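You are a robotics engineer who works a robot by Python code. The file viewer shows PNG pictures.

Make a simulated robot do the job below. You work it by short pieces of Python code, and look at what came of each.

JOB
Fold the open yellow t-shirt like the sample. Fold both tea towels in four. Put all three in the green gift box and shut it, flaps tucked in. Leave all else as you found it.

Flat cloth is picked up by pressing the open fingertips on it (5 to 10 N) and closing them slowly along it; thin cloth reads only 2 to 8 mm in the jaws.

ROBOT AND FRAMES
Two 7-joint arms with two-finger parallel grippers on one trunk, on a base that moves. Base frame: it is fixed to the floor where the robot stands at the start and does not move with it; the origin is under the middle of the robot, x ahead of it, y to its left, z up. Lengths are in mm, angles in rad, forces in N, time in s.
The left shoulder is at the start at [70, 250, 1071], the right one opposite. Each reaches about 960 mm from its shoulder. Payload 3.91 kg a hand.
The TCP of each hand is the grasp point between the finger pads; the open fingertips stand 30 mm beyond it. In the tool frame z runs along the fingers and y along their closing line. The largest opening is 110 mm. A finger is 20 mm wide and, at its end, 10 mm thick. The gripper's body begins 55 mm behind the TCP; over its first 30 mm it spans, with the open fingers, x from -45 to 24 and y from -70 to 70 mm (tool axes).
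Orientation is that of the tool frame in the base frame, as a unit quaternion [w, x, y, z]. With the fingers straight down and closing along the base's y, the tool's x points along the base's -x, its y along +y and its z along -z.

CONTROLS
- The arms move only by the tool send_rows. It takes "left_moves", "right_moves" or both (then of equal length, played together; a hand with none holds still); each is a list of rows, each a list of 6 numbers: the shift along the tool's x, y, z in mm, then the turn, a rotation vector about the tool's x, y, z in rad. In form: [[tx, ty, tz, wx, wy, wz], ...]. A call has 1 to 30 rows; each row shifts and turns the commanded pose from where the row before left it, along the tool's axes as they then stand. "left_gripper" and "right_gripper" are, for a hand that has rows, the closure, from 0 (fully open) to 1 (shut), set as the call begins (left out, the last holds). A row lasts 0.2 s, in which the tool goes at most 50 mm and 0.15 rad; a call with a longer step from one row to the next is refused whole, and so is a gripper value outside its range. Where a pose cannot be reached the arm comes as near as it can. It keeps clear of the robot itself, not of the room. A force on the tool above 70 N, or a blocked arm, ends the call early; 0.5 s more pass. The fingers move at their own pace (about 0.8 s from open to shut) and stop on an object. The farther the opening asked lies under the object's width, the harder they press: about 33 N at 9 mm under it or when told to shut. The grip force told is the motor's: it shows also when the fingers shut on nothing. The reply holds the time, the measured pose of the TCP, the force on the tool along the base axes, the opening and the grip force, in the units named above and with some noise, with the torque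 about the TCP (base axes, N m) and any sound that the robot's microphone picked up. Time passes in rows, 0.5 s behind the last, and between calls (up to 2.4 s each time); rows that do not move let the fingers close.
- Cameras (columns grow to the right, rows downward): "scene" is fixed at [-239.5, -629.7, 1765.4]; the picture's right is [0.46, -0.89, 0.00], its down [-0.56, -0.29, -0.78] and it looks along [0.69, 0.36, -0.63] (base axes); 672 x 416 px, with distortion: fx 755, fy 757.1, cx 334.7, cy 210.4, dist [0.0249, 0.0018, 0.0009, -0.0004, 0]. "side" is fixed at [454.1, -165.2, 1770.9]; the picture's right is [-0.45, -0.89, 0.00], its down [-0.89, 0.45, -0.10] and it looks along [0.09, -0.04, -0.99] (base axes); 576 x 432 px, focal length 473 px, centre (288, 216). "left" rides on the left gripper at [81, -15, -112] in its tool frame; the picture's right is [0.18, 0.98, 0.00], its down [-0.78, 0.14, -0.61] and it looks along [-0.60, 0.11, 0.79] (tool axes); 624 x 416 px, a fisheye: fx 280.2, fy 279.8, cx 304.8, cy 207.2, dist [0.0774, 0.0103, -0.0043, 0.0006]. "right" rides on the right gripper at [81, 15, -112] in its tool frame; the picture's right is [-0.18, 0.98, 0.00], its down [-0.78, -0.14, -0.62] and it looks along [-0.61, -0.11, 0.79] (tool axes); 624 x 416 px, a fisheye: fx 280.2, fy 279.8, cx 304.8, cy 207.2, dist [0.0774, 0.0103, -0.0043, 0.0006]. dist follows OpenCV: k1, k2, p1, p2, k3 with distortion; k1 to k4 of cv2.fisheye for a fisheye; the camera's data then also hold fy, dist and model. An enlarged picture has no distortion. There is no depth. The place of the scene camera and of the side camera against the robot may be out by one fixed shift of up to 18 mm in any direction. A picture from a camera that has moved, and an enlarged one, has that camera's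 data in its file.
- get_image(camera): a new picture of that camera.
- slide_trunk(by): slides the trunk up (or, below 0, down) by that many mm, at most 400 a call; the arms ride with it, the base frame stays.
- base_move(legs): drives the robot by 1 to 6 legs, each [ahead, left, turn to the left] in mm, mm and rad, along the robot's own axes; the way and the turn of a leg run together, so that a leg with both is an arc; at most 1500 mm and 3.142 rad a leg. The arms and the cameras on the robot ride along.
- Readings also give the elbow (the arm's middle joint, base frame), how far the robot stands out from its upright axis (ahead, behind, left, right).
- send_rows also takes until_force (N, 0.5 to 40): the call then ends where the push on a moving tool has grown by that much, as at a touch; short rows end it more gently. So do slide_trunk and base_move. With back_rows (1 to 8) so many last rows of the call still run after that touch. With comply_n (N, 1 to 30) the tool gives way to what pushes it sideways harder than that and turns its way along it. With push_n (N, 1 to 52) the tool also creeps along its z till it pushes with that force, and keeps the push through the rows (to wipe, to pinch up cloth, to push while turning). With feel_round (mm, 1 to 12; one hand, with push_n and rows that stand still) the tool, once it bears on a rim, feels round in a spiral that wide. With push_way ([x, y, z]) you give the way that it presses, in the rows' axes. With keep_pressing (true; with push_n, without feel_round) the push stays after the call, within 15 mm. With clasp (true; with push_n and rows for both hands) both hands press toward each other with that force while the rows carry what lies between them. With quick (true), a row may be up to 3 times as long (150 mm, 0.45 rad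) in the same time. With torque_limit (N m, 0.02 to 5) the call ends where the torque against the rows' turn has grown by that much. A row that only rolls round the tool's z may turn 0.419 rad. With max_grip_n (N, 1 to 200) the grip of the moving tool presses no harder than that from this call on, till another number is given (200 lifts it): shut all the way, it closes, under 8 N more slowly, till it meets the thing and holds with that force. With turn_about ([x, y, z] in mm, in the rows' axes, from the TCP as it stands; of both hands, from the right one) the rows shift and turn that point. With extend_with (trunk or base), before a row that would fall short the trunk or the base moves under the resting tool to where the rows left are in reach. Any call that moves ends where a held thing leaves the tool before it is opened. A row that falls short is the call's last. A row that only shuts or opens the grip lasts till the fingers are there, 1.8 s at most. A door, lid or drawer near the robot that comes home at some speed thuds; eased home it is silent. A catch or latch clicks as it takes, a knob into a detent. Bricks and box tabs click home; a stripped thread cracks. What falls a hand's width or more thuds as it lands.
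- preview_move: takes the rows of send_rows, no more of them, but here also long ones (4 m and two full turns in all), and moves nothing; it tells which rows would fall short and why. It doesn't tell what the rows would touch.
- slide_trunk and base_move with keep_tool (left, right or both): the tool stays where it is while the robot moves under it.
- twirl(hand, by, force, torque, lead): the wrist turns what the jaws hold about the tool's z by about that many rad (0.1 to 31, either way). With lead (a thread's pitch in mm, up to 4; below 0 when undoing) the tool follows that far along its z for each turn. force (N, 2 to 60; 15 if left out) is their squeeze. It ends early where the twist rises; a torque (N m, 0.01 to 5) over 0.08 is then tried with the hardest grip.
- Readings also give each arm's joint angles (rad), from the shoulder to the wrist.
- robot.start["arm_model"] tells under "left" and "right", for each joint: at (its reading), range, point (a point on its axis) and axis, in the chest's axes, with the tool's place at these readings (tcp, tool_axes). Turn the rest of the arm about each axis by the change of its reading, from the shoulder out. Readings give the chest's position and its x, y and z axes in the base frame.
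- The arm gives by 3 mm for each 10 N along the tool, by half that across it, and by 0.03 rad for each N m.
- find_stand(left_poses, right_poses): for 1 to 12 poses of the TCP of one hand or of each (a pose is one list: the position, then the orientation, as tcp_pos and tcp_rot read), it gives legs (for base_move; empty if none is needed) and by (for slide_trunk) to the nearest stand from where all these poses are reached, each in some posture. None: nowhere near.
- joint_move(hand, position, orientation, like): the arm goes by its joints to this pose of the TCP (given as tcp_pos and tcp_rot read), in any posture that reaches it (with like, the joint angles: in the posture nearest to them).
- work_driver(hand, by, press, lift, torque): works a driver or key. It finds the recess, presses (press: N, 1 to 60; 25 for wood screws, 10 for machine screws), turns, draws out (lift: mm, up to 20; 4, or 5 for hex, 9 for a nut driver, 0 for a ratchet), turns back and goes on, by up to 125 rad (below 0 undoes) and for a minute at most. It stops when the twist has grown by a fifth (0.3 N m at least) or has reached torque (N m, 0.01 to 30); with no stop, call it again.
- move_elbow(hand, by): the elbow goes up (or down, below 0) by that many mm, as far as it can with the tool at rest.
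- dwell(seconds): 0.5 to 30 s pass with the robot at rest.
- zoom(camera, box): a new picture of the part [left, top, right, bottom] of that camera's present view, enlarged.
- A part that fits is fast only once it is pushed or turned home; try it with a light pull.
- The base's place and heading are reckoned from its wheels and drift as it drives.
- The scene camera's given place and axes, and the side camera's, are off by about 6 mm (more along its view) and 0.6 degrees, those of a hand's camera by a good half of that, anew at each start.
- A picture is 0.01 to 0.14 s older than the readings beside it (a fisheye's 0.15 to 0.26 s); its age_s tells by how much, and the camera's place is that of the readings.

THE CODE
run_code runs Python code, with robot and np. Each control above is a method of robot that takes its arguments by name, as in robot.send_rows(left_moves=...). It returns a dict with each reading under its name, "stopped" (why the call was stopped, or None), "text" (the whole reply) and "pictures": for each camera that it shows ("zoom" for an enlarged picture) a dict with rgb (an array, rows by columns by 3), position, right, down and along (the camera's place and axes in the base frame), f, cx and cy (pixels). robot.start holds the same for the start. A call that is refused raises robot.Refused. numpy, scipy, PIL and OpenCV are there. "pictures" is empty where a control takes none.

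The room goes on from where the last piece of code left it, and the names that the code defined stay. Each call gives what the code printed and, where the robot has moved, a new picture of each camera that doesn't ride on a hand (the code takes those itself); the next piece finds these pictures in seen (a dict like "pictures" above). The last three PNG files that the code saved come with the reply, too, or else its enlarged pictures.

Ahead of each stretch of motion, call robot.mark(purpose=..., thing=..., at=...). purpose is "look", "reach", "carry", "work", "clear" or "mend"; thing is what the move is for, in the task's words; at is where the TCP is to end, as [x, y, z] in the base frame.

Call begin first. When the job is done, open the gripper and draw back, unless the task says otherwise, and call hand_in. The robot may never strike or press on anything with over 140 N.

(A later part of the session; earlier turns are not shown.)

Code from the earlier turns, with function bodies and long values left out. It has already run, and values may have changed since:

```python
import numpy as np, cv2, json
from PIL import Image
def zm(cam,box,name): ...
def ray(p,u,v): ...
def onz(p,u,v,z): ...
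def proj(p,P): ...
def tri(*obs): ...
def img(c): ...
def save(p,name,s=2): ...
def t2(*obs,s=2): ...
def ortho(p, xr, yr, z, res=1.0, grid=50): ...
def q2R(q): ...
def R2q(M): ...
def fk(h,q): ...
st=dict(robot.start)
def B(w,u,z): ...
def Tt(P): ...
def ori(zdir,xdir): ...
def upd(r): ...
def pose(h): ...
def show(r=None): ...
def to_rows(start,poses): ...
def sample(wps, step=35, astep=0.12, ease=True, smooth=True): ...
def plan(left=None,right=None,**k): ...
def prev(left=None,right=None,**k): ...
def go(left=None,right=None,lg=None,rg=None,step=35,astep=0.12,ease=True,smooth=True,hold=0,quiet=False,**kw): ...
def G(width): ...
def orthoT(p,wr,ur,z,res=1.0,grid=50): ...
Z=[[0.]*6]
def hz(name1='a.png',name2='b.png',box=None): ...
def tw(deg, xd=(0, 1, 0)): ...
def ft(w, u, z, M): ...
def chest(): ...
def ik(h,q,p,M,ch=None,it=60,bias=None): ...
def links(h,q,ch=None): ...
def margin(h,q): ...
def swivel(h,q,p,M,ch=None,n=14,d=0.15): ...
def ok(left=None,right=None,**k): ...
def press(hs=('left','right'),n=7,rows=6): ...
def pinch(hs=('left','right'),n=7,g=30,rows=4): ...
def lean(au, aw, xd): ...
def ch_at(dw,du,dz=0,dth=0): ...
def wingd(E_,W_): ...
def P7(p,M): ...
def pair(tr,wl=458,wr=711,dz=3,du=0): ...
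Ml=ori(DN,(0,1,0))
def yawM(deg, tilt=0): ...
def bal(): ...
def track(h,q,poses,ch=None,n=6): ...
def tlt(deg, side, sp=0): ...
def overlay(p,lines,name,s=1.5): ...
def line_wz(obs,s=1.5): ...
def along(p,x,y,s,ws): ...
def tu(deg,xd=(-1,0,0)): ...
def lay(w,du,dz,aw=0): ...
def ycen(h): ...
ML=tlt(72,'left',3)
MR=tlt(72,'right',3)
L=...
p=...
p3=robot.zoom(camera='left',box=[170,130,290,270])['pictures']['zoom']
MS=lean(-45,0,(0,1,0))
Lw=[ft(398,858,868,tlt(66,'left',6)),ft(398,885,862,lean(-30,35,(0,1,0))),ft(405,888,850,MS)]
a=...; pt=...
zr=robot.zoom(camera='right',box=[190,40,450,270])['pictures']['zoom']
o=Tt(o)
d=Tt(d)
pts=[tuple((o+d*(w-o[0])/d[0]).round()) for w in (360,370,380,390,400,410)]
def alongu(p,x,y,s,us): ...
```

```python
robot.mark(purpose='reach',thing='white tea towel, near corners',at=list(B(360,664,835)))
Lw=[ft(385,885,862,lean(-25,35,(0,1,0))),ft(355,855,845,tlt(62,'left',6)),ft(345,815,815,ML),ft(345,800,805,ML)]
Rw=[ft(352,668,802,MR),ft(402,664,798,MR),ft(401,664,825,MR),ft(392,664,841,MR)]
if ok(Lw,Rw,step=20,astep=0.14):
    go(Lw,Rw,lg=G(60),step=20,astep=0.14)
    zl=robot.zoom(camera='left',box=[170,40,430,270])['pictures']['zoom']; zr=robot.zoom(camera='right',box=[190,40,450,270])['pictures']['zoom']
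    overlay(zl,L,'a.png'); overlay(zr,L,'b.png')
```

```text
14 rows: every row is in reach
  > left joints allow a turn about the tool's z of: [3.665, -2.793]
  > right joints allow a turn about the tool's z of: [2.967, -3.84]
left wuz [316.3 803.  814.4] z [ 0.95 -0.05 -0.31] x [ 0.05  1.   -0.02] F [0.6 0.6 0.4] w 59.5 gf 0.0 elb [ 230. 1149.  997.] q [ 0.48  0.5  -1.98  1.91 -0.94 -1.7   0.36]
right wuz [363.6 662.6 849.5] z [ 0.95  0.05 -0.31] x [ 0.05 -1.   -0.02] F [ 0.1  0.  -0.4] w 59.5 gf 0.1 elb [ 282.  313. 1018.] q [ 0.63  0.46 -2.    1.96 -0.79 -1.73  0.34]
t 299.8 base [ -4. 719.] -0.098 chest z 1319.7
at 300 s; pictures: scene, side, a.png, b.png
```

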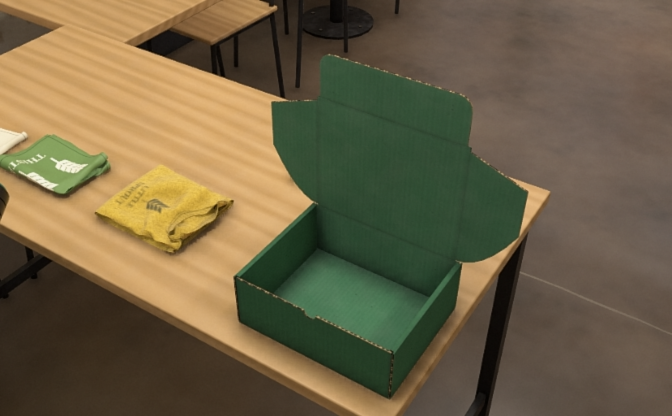

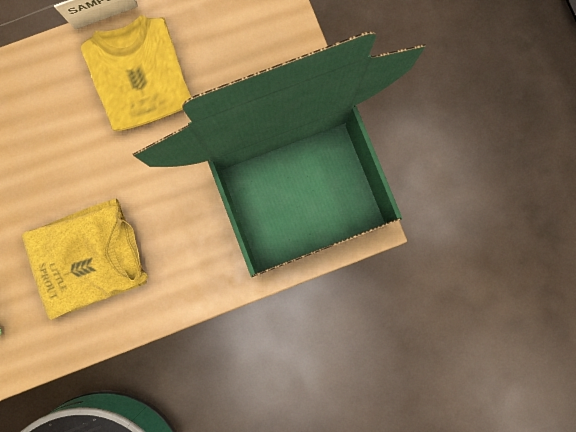

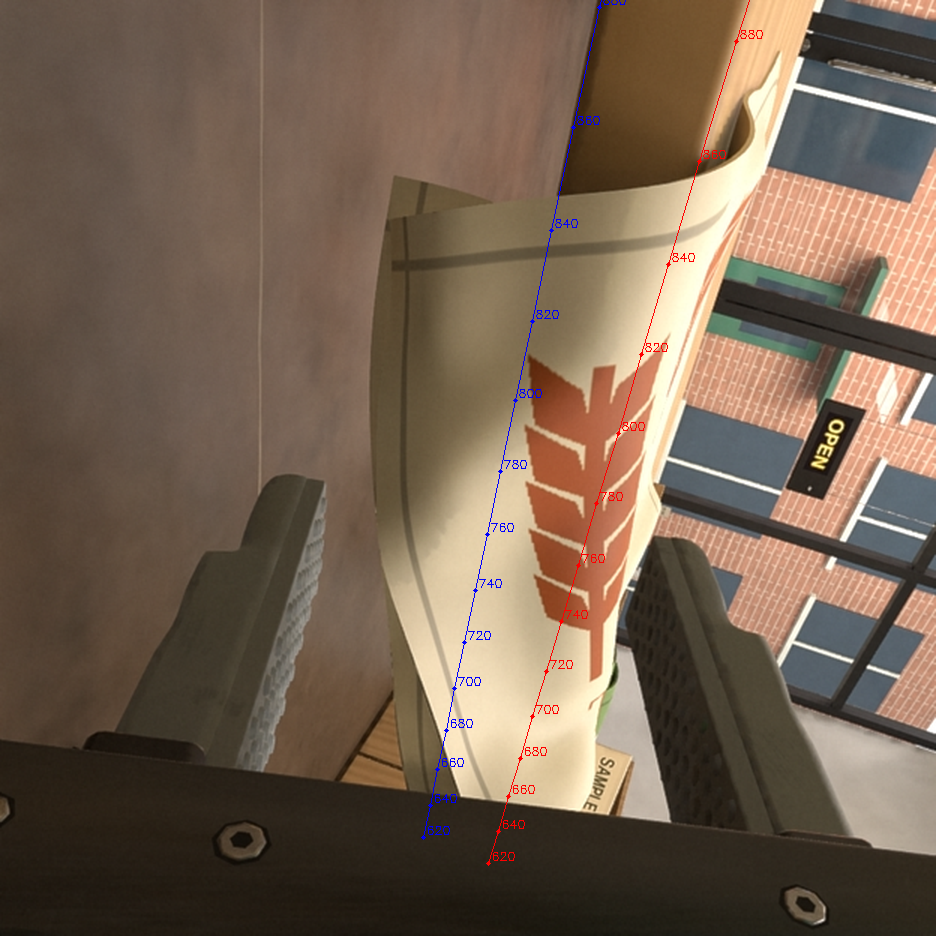

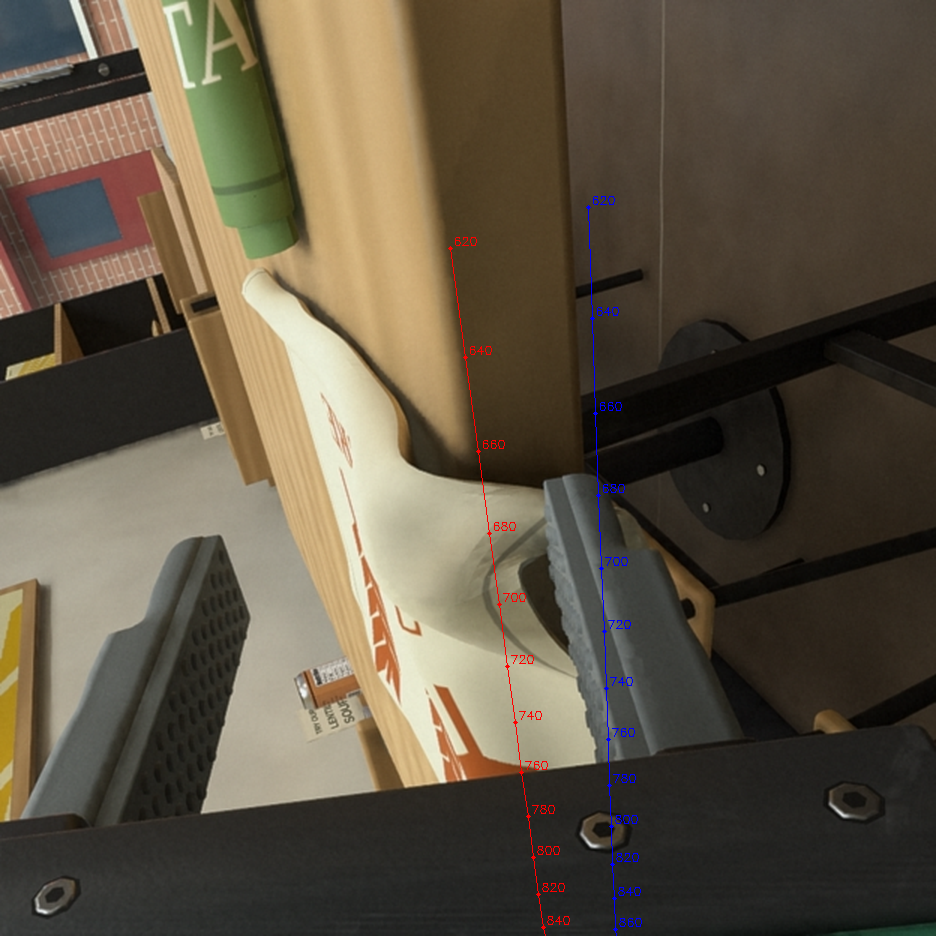

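```python
p=robot.zoom(camera='right',box=[270,120,400,250])['pictures']['zoom']
a=(np.clip((p['rgb']/255.)**0.7,0,1)*255).astype(np.uint8); save(a,'a.png',1.5)
pl=img('left'); save(pl,'b.png',2)
for nm,(x,y) in dict(mouth=(520,562),foldedge=(545,490),low=(620,512),hem=(572,672),tip=(547,480)).items():
    print(nm,along(zr,x,y,1.5,(370,380,390,400,410)))
for nm,(x,y) in dict(Tcorner=(388,220),h1=(371,400),h2=(382,570),h3=(455,797),b3=(410,790)).items():
    print(nm,along(zl,x,y,1.5,(370,380,390,400,410)))
```

```text
mouth [[370.0, 660.0, 826.0], [380.0, 667.0, 823.0], [390.0, 674.0, 819.0], [400.0, 682.0, 815.0], [410.0, 689.0, 811.0]]
foldedge [[370.0, 648.0, 821.0], [380.0, 654.0, 816.0], [390.0, 660.0, 812.0], [400.0, 667.0, 808.0], [410.0, 673.0, 804.0]]
low [[370.0, 657.0, 807.0], [380.0, 664.0, 802.0], [390.0, 671.0, 797.0], [400.0, 678.0, 791.0], [410.0, 685.0, 786.0]]
hem [[370.0, 688.0, 818.0], [380.0, 698.0, 814.0], [390.0, 708.0, 809.0], [400.0, 718.0, 805.0], [410.0, 728.0, 800.0]]
tip [[370.0, 646.0, 820.0], [380.0, 652.0, 816.0], [390.0, 658.0, 812.0], [400.0, 664.0, 807.0], [410.0, 671.0, 803.0]]
Tcorner [[370.0, 844.0, 769.0], [380.0, 841.0, 764.0], [390.0, 839.0, 760.0], [400.0, 836.0, 756.0], [410.0, 833.0, 752.0]]
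h1 [[370.0, 809.0, 769.0], [380.0, 804.0, 764.0], [390.0, 799.0, 760.0], [400.0, 794.0, 756.0], [410.0, 789.0, 752.0]]
h2 [[370.0, 767.0, 776.0], [380.0, 760.0, 772.0], [390.0, 752.0, 768.0], [400.0, 745.0, 765.0], [410.0, 737.0, 761.0]]
h3 [[370.0, 699.0, 806.0], [380.0, 687.0, 804.0], [390.0, 675.0, 802.0], [400.0, 663.0, 801.0], [410.0, 652.0, 799.0]]
b3 [[370.0, 695.0, 792.0], [380.0, 682.0, 790.0], [390.0, 670.0, 787.0], [400.0, 658.0, 785.0], [410.0, 646.0, 782.0]]
at 300 s; pictures: a.png, b.png
```

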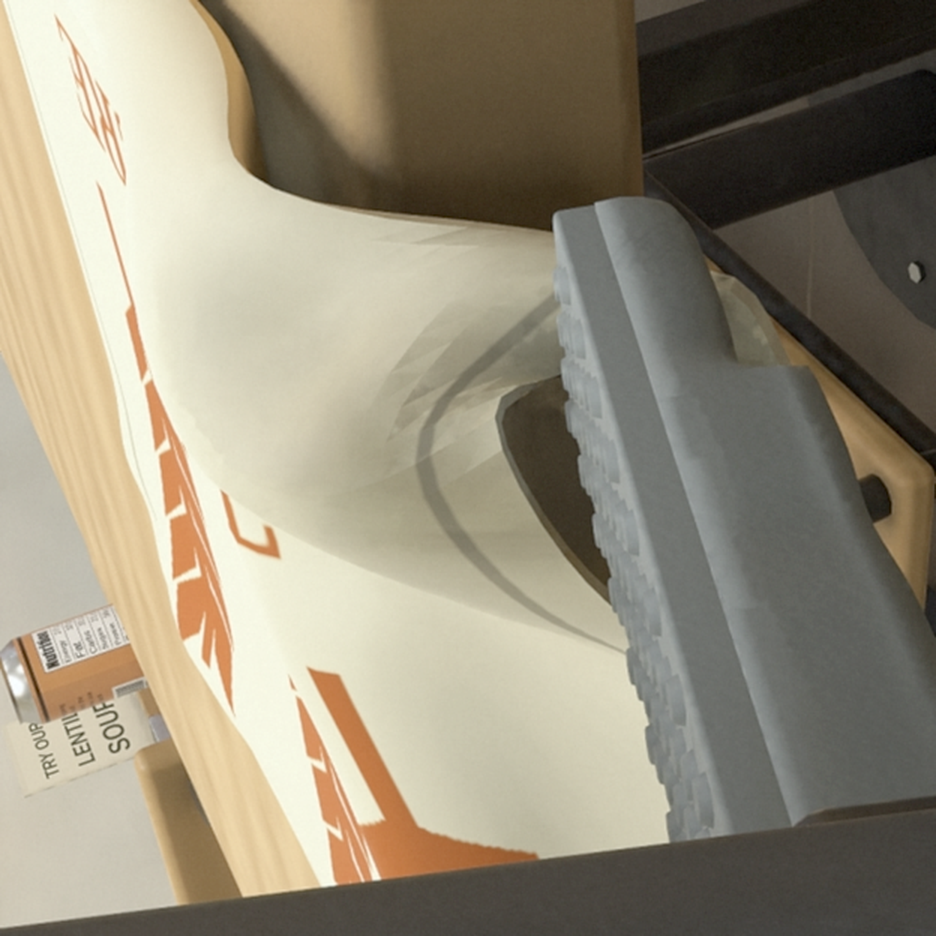

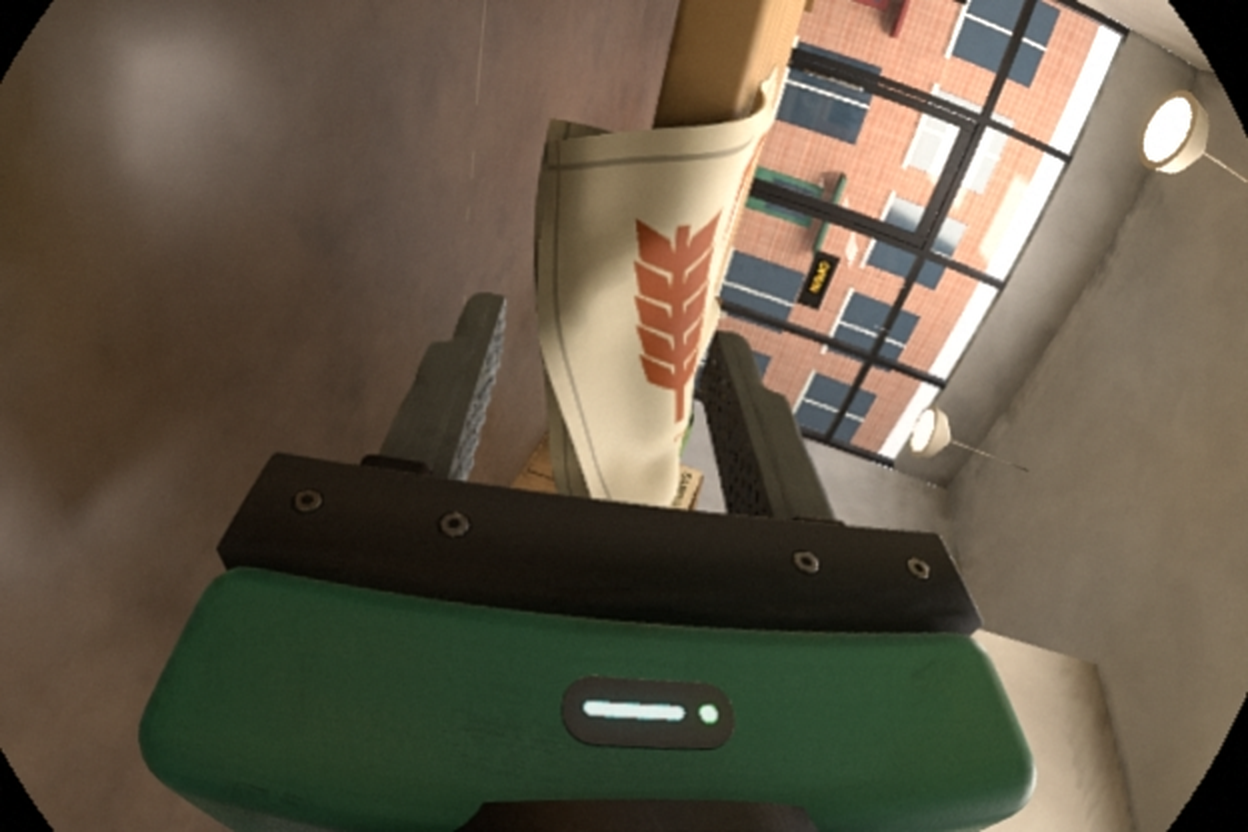

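```python
robot.mark(purpose='mend',thing='white tea towel, draw it back from the rim',at=list(B(600,800,852)))
Lw=[ft(352,800,870,tlt(50,'left',3)),ft(470,800,890,tlt(15,'left',1)),ft(555,800,850,Ml),ft(560,800,825,Ml)]
Rw=[ft(372,664,840,MR),ft(358,666,832,MR),ft(355,668,828,MR),ft(355,668,826,MR)]
if ok(Lw,Rw,step=35,astep=0.14):
    go(Lw,Rw,lg=G(8),rg=G(50),step=35,astep=0.14,quiet=True)
    r=upd(robot.send_rows(left_moves=Z*2,push_n=3)); print(st['left_force'],Tt(pose('left')[0]))
    pl=img('left'); a=orthoT(pl,(340,720),(600,960),821,0.4,20); save(a,'a.png',1.0) if not isinstance(a,Image.Image) else a.save('a.png')
    p0,M0=pose('left'); d=M0.T@B(38,2,0)/6
    r=upd(robot.send_rows(left_moves=[[d[0],d[1],0,0,0,-0.012]]*6,push_n=3)); show(r)
    pl=img('left'); a=orthoT(pl,(340,720),(600,960),821,0.4,20); save(a,'c.png',1.0) if not isinstance(a,Image.Image) else a.save('c.png')
    zr=robot.zoom(camera='right',box=[190,40,450,270])['pictures']['zoom']; overlay(zr,L,'b.png')
```

```text
12 rows: every row is in reach
[0.3, 0.3, 0.2] [559.86892202 799.07793747 853.        ]
  > left joints allow a turn about the tool's z of: [2.618, -4.189]
left wuz [596.5 801.8 850.5] z [-0.  0. -1.] x [-0.07  1.    0.  ] F [-0.8  0.4  3.1] w 7.0 gf 0.0 elb [ 375. 1097. 1087.] q [ 0.9   0.36 -1.28  1.4   0.95 -1.48 -0.53]
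right wuz [325.9 666.4 835.2] z [ 0.95  0.05 -0.31] x [ 0.05 -1.   -0.02] F [ 0.3 -0.6 -0.4] w 50.2 gf 0.0 elb [247. 316. 995.] q [ 0.51  0.45 -1.98  1.94 -0.89 -1.74  0.32]
t 306.1 base [ -4. 719.] -0.098 chest z 1319.7
at 306 s; pictures: scene, side, a.png, c.png, b.png
```

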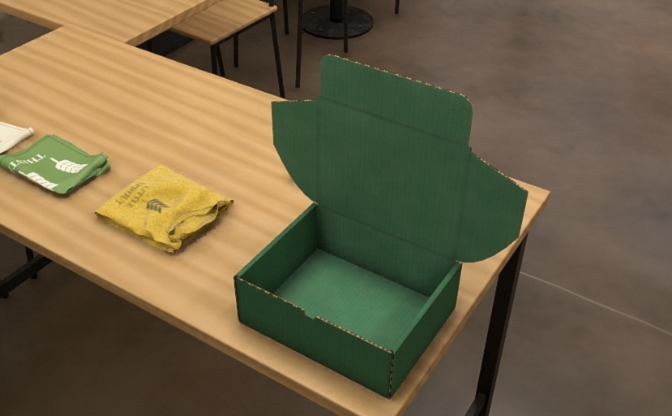

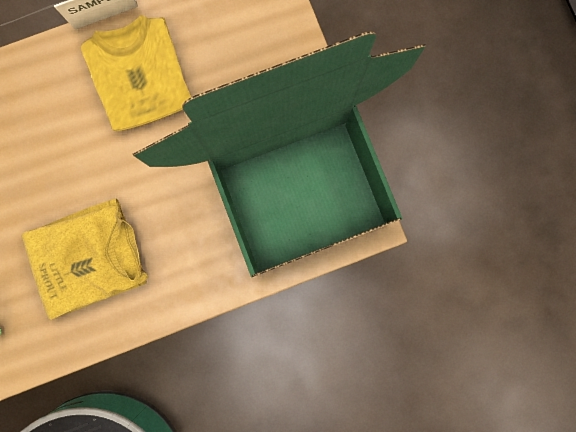

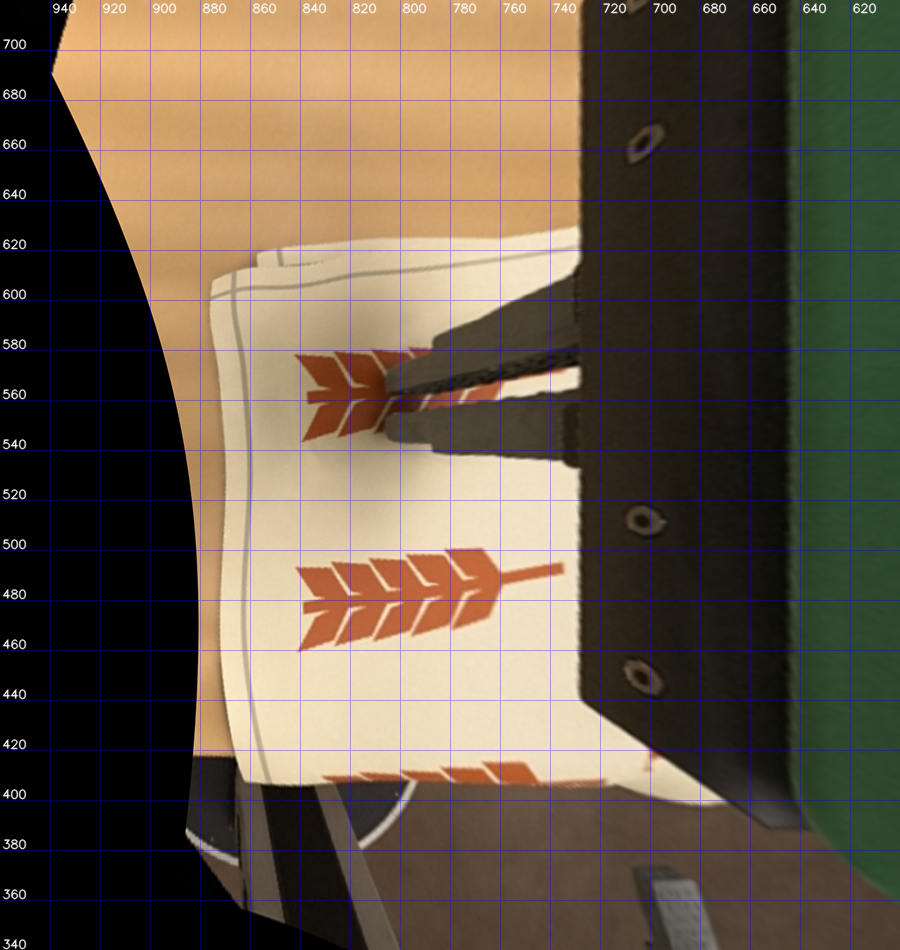

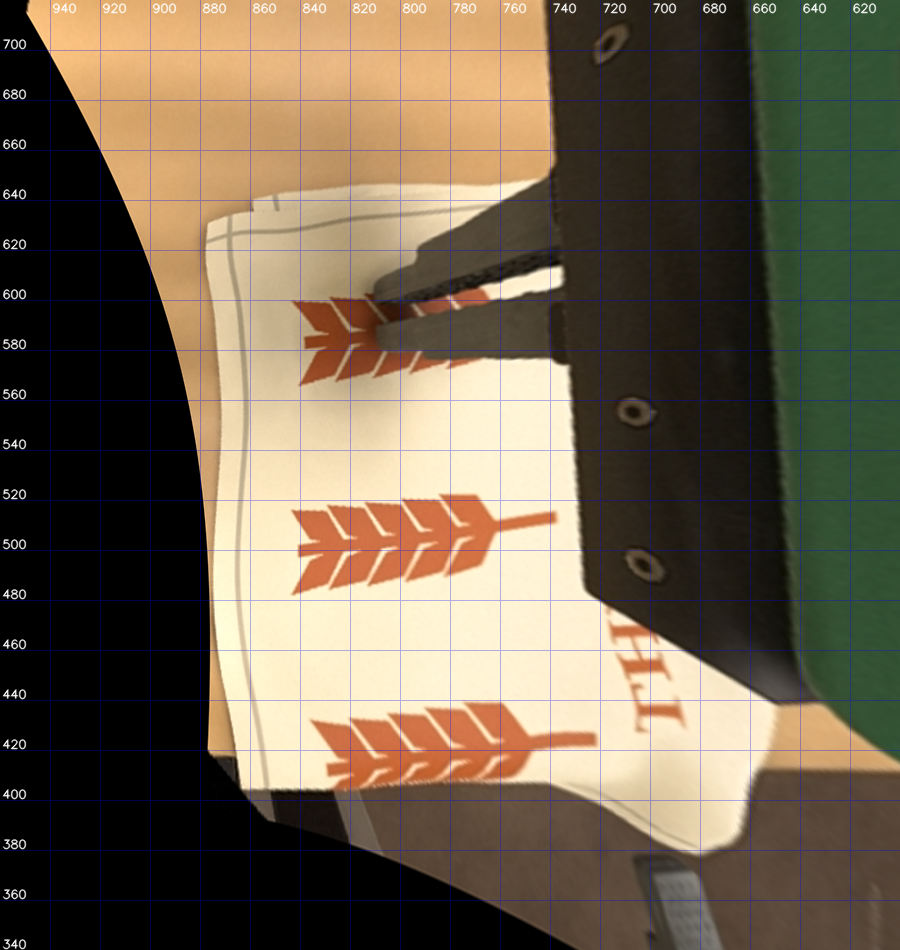

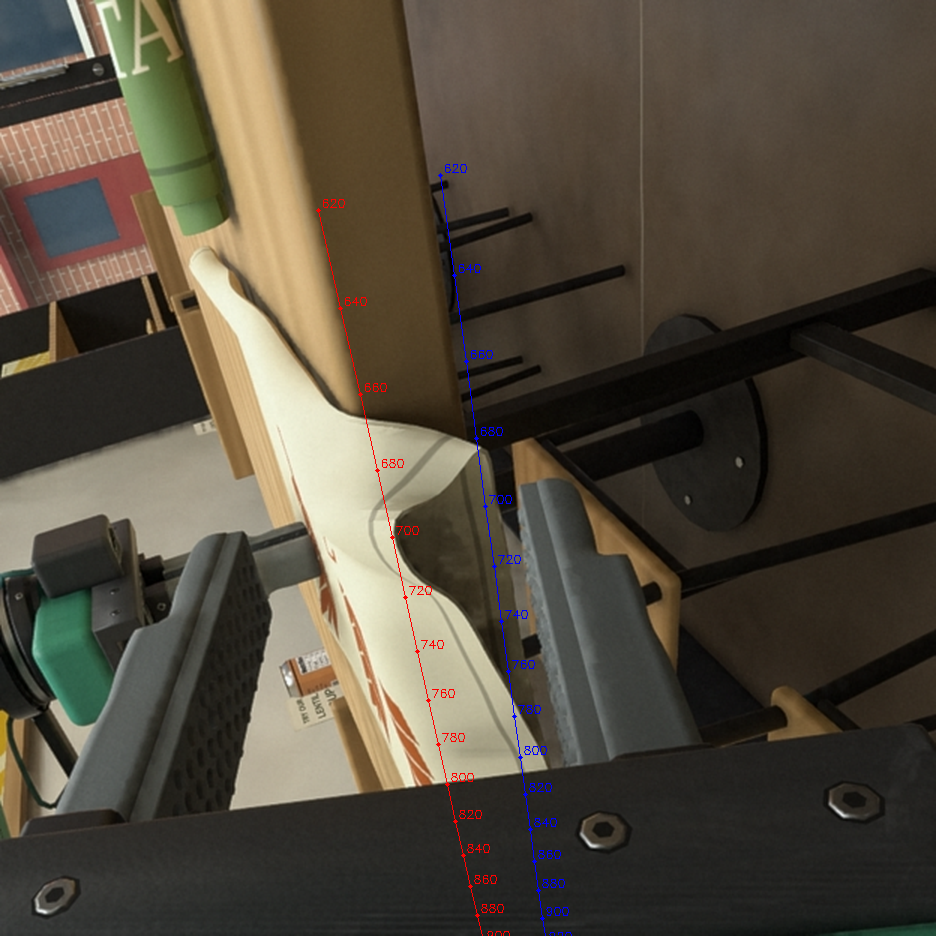

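```python
p0,M0=pose('left'); d=M0.T@B(19,-10,0)/5
r=upd(robot.send_rows(left_moves=[[d[0],d[1],0,0,0,0.022]]*5,push_n=3.5)); show(r)
pl=img('left'); a=orthoT(pl,(340,720),(600,960),821,0.4,20); save(a,'c.png',1.0) if not isinstance(a,Image.Image) else a.save('c.png')
zr=robot.zoom(camera='right',box=[190,40,450,270])['pictures']['zoom']; overlay(zr,L,'b.png')
```

```text
> left joints allow a turn about the tool's z of: [2.443, -4.189]
left wuz [616.2 791.4 850.4] z [ 0. -0. -1.] x [ 0.04  1.   -0.  ] F [-1.   0.3  2.6] w 7.0 gf 0.0 elb [ 385. 1080. 1093.] q [ 0.93  0.32 -1.29  1.32  0.97 -1.46 -0.66]
right wuz [325.9 666.3 835.3] z [ 0.95  0.05 -0.31] x [ 0.05 -1.   -0.02] F [ 0.3 -0.6 -0.1] w 50.2 gf 0.0 elb [247. 316. 995.] q [ 0.51  0.45 -1.98  1.94 -0.89 -1.74  0.32]
t 308.0 base [ -4. 719.] -0.098 chest z 1319.7
at 308 s; pictures: scene, side, c.png, b.png
```

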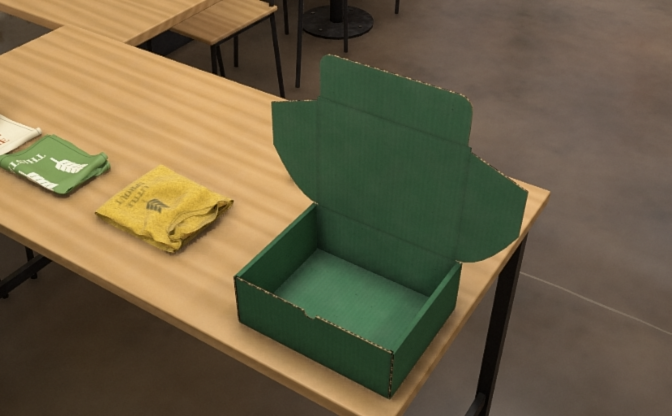

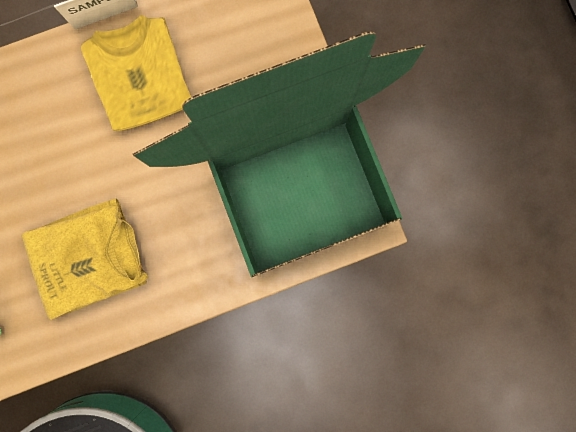

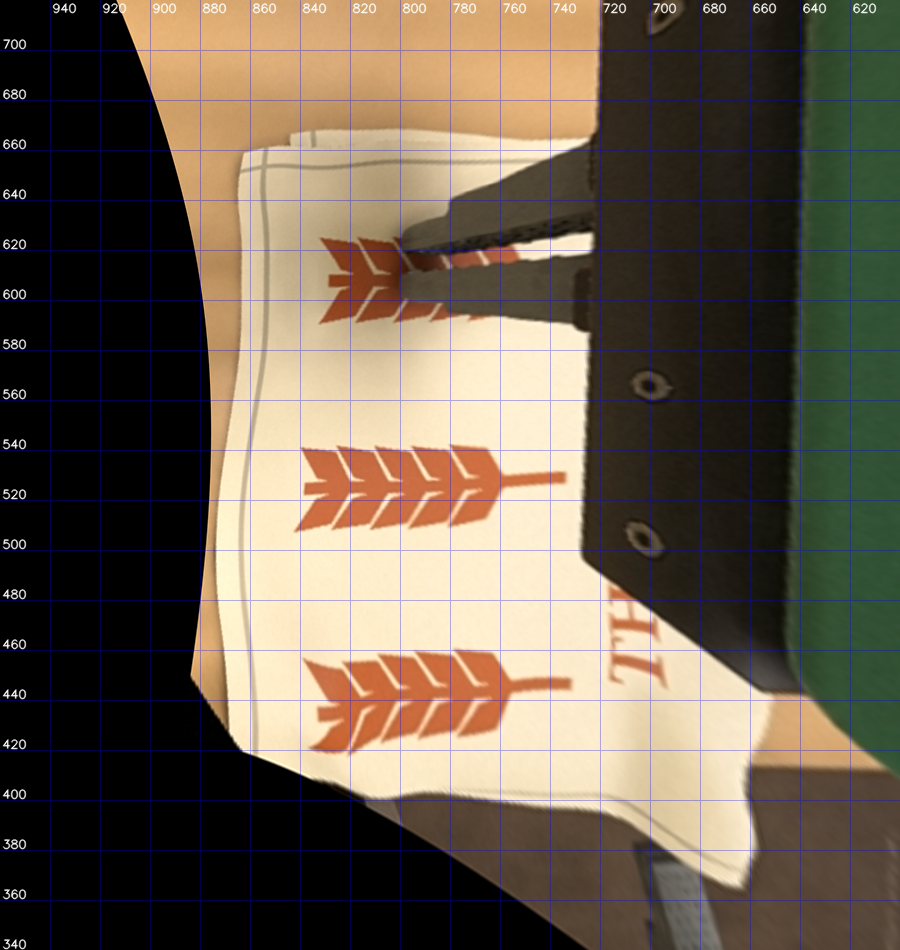

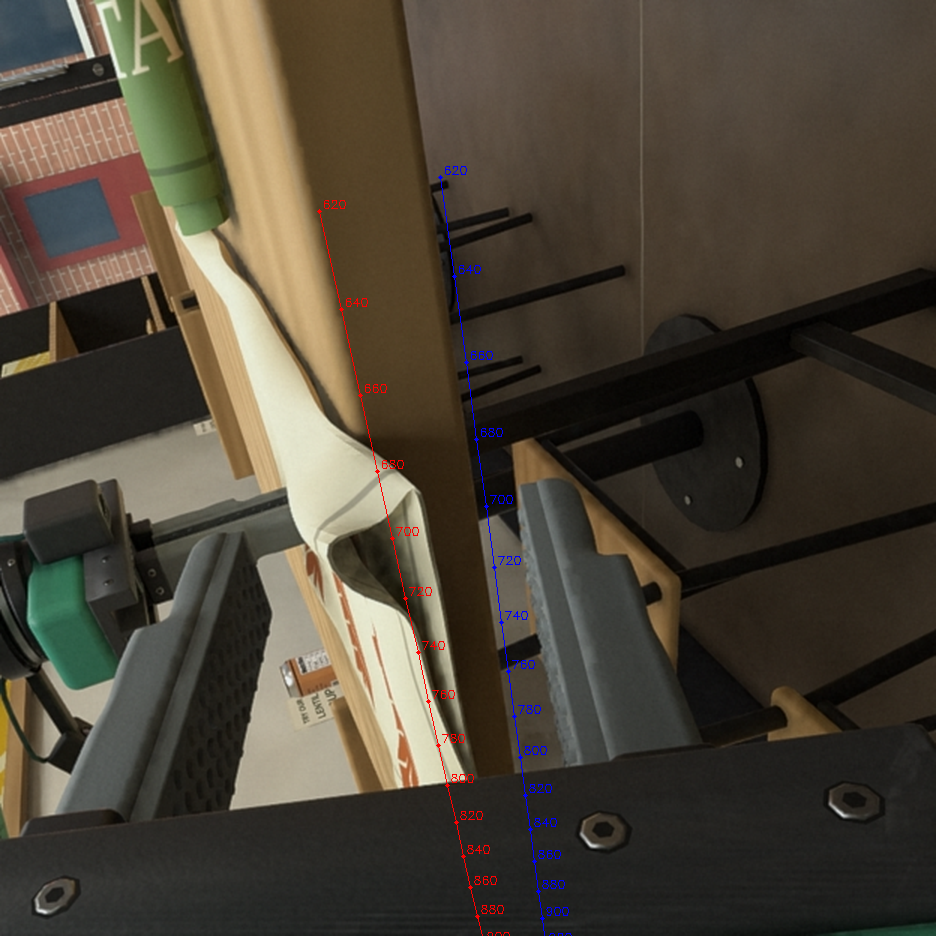

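```python
robot.mark(purpose='reach',thing='white tea towel, near corners',at=list(B(384,838,835)))
Lw=[ft(605,795,860,Ml),ft(470,815,895,tlt(20,'left',1)),ft(368,825,860,tlt(58,'left',3)),ft(362,828,815,ML)]
Rw=[ft(360,672,823,MR),ft(380,676,819,MR),ft(400,679,818,MR),ft(412,679,818,MR)]
if ok(Lw,Rw,step=35,astep=0.14):
    go(Lw,Rw,lg=G(50),step=35,astep=0.14)
    zl=robot.zoom(camera='left',box=[200,60,420,270])['pictures']['zoom']; zr=robot.zoom(camera='right',box=[210,70,410,270])['pictures']['zoom']
    overlay(zl,L,'a.png'); overlay(zr,L,'b.png')
```

```text
13 rows: every row is in reach
  > left joints allow a turn about the tool's z of: [3.665, -2.793]
  > right joints allow a turn about the tool's z of: [2.967, -3.84]
left wuz [334.3 830.4 823.1] z [ 0.95 -0.06 -0.31] x [ 0.05  1.   -0.02] F [0.7 0.5 0.5] w 49.8 gf 0.0 elb [ 211. 1184. 1008.] q [ 0.43  0.61 -1.88  1.96 -0.98 -1.6   0.34]
right wuz [383.8 678.3 827.2] z [ 0.95  0.05 -0.3 ] x [ 0.05 -1.   -0.02] F [ 0.5 -0.2 -0.2] w 50.2 gf 0.0 elb [ 270.  324. 1004.] q [ 0.58  0.43 -1.92  1.86 -0.81 -1.64  0.33]
t 311.8 base [ -4. 719.] -0.098 chest z 1318.9
at 312 s; pictures: scene, side, a.png, b.png
```

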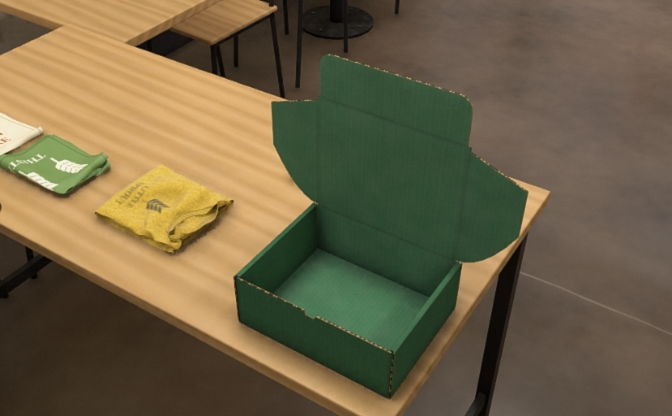

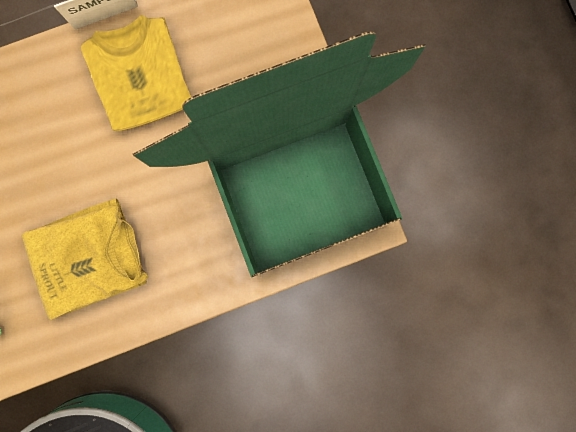

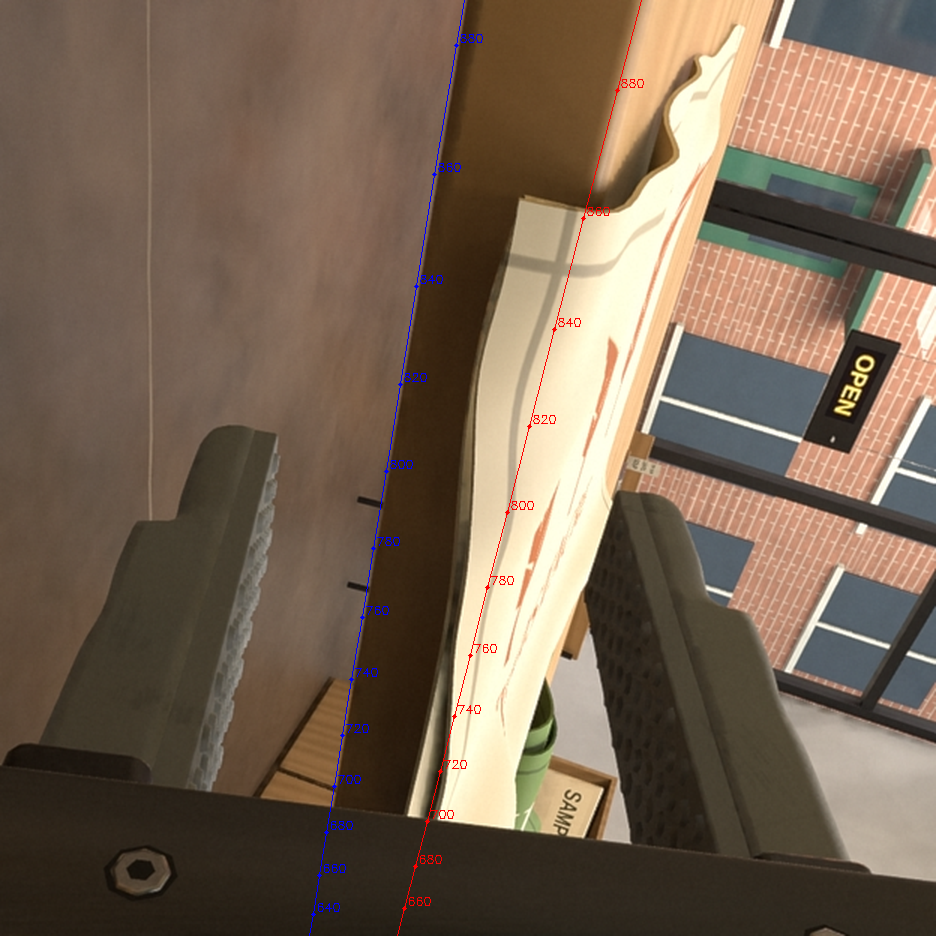

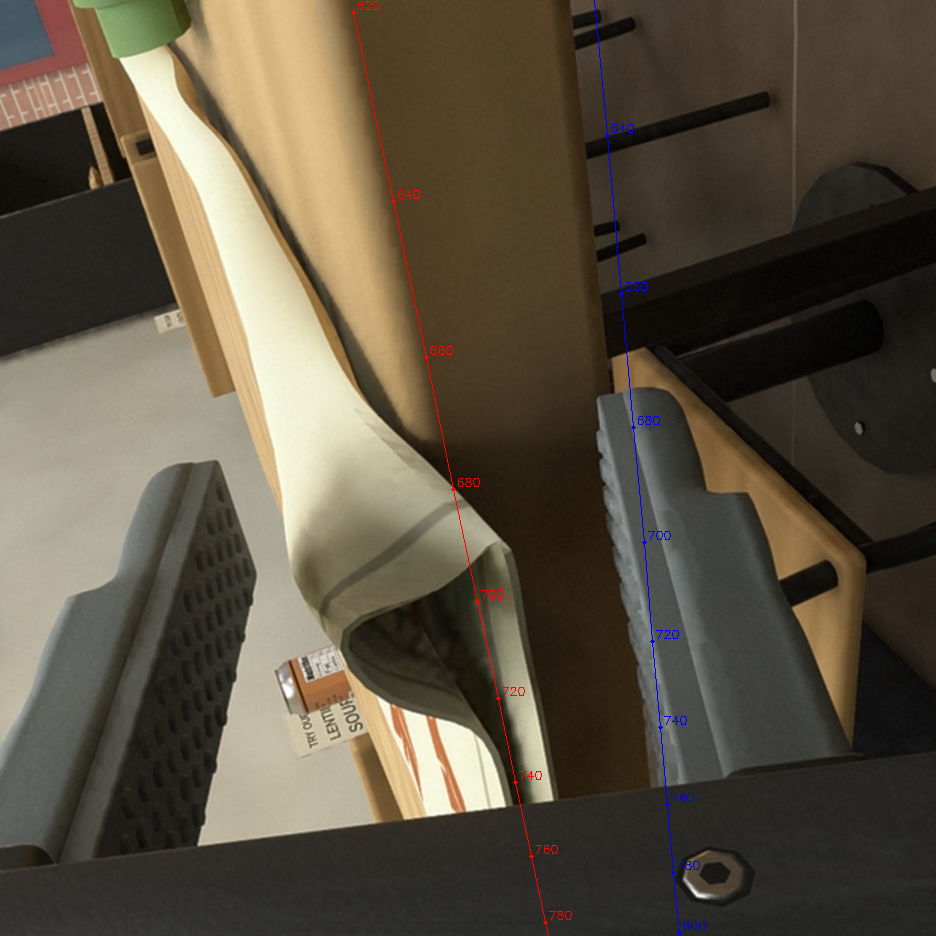

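```python
Lw=[ft(392,830,815,ML),ft(415,832,817,ML),ft(416,840,830,ML),ft(416,848,836,ML)]
Rw=[ft(413,684,820,MR),ft(414,686,824,MR),ft(414,686,830,MR),ft(414,686,834,MR)]
go(Lw,Rw,step=10)
hz(box=[220,100,400,260])
```

```text
> left joints allow a turn about the tool's z of: [3.84, -4.014]
  > right joints allow a turn about the tool's z of: [3.142, -3.84]
left wuz [386.6 850.  845.3] z [ 0.95 -0.05 -0.31] x [ 0.05  1.   -0.01] F [0.6 0.8 0.1] w 49.8 gf 0.0 elb [ 233. 1204. 1035.] q [ 0.53  0.67 -1.84  2.   -0.89 -1.52  0.32]
right wuz [385.  684.1 843.2] z [ 0.95  0.05 -0.31] x [ 0.05 -1.   -0.02] F [-0.3 -0.4 -0.6] w 50.2 gf 0.0 elb [ 273.  325. 1006.] q [ 0.58  0.43 -1.9   1.9  -0.79 -1.66  0.29]
t 314.7 base [ -4. 719.] -0.098 chest z 1319.6
at 315 s; pictures: scene, side, a.png, b.png
```

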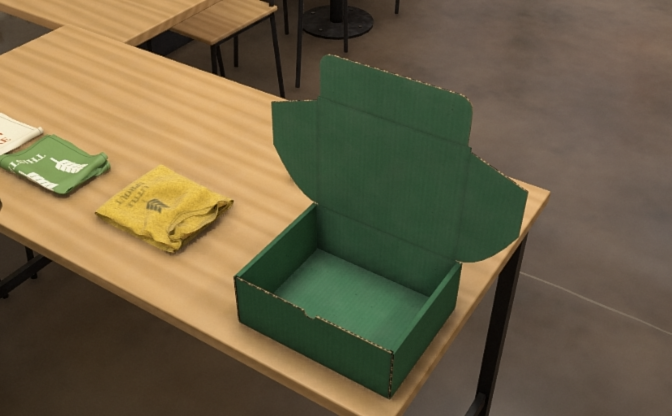

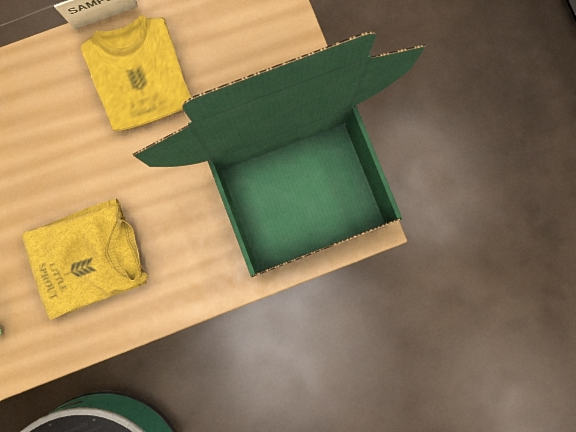

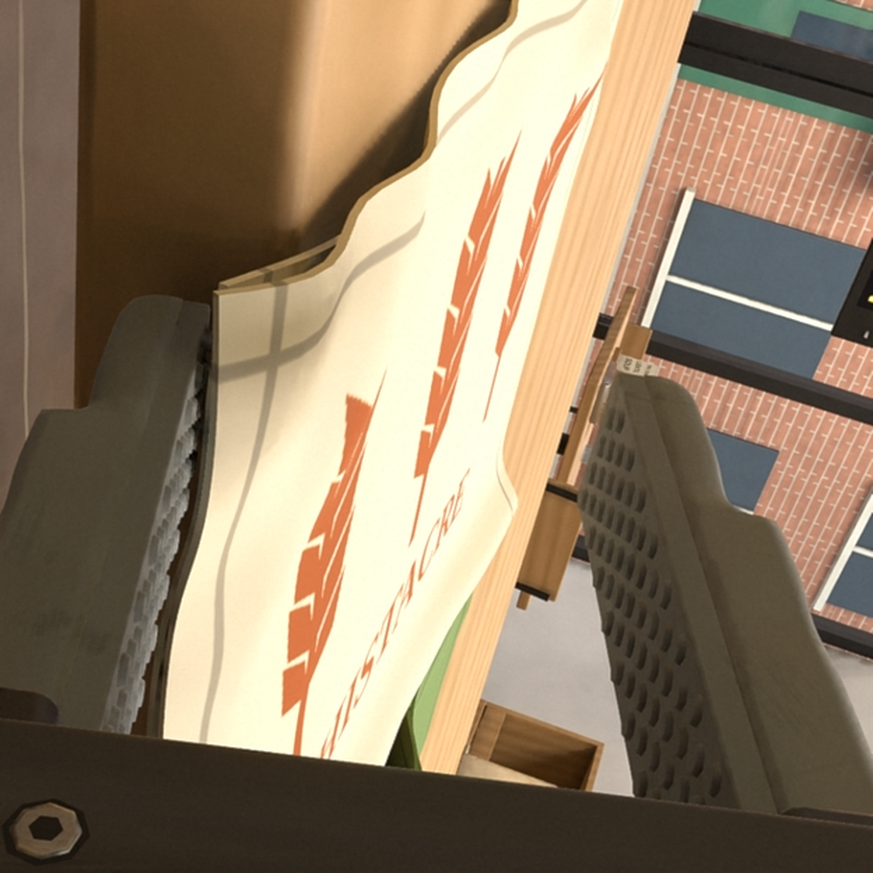

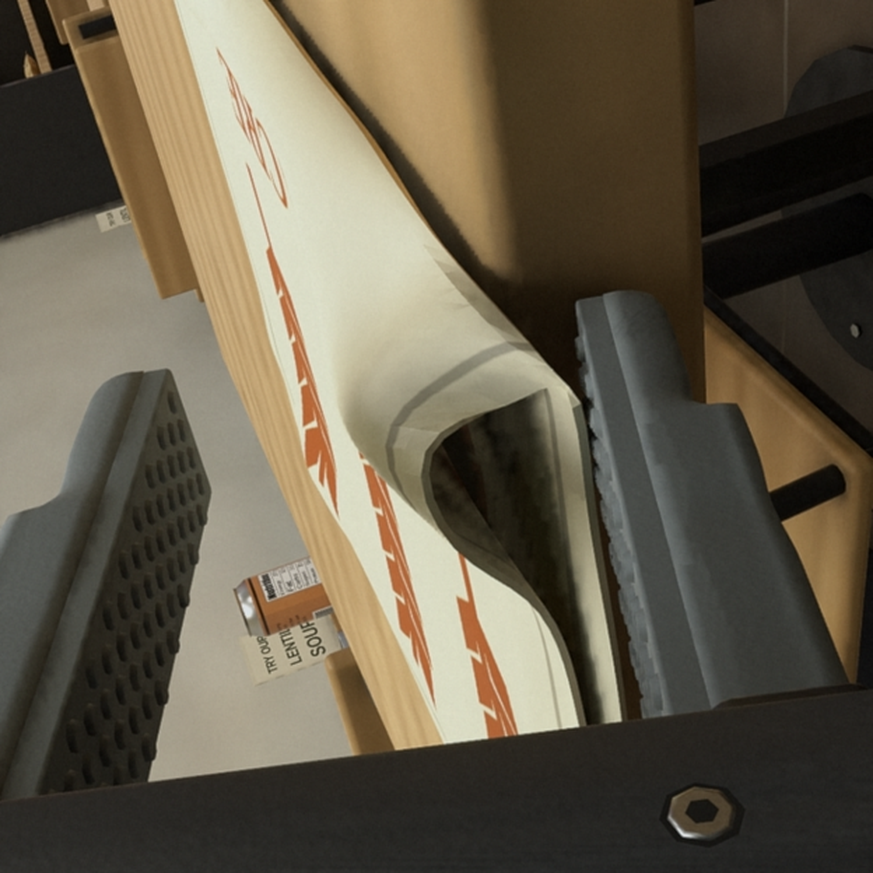

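```python
go([ft(416,848,830,ML)],[ft(415,686,828,MR)],lg=1,rg=1,step=3,hold=4,max_grip_n=20)
hz(box=[220,100,400,260])
```

```text
> left_mean force: [-1.92, 0.89, 1.32]
  > right_mean force: [-2.24, -0.4, -0.09]
  > left joints allow a turn about the tool's z of: [3.84, -4.014]
  > right joints allow a turn about the tool's z of: [3.142, -3.84]
left wuz [386.8 849.4 839.5] z [ 0.95 -0.05 -0.31] x [ 0.05  1.   -0.02] F [-3.   1.7  2.8] w 2.9 gf 20.9 elb [ 232. 1203. 1034.] q [ 0.52  0.66 -1.83  1.98 -0.89 -1.51  0.34]
right wuz [385.5 684.7 837.6] z [ 0.95  0.06 -0.31] x [ 0.06 -1.   -0.01] F [-2.  -0.6  1. ] w 2.9 gf 20.7 elb [ 276.  327. 1006.] q [ 0.59  0.42 -1.92  1.88 -0.79 -1.65  0.31]
t 317.2 base [ -4. 719.] -0.098 chest z 1319.8
at 317 s; pictures: scene, side, a.png, b.png
```

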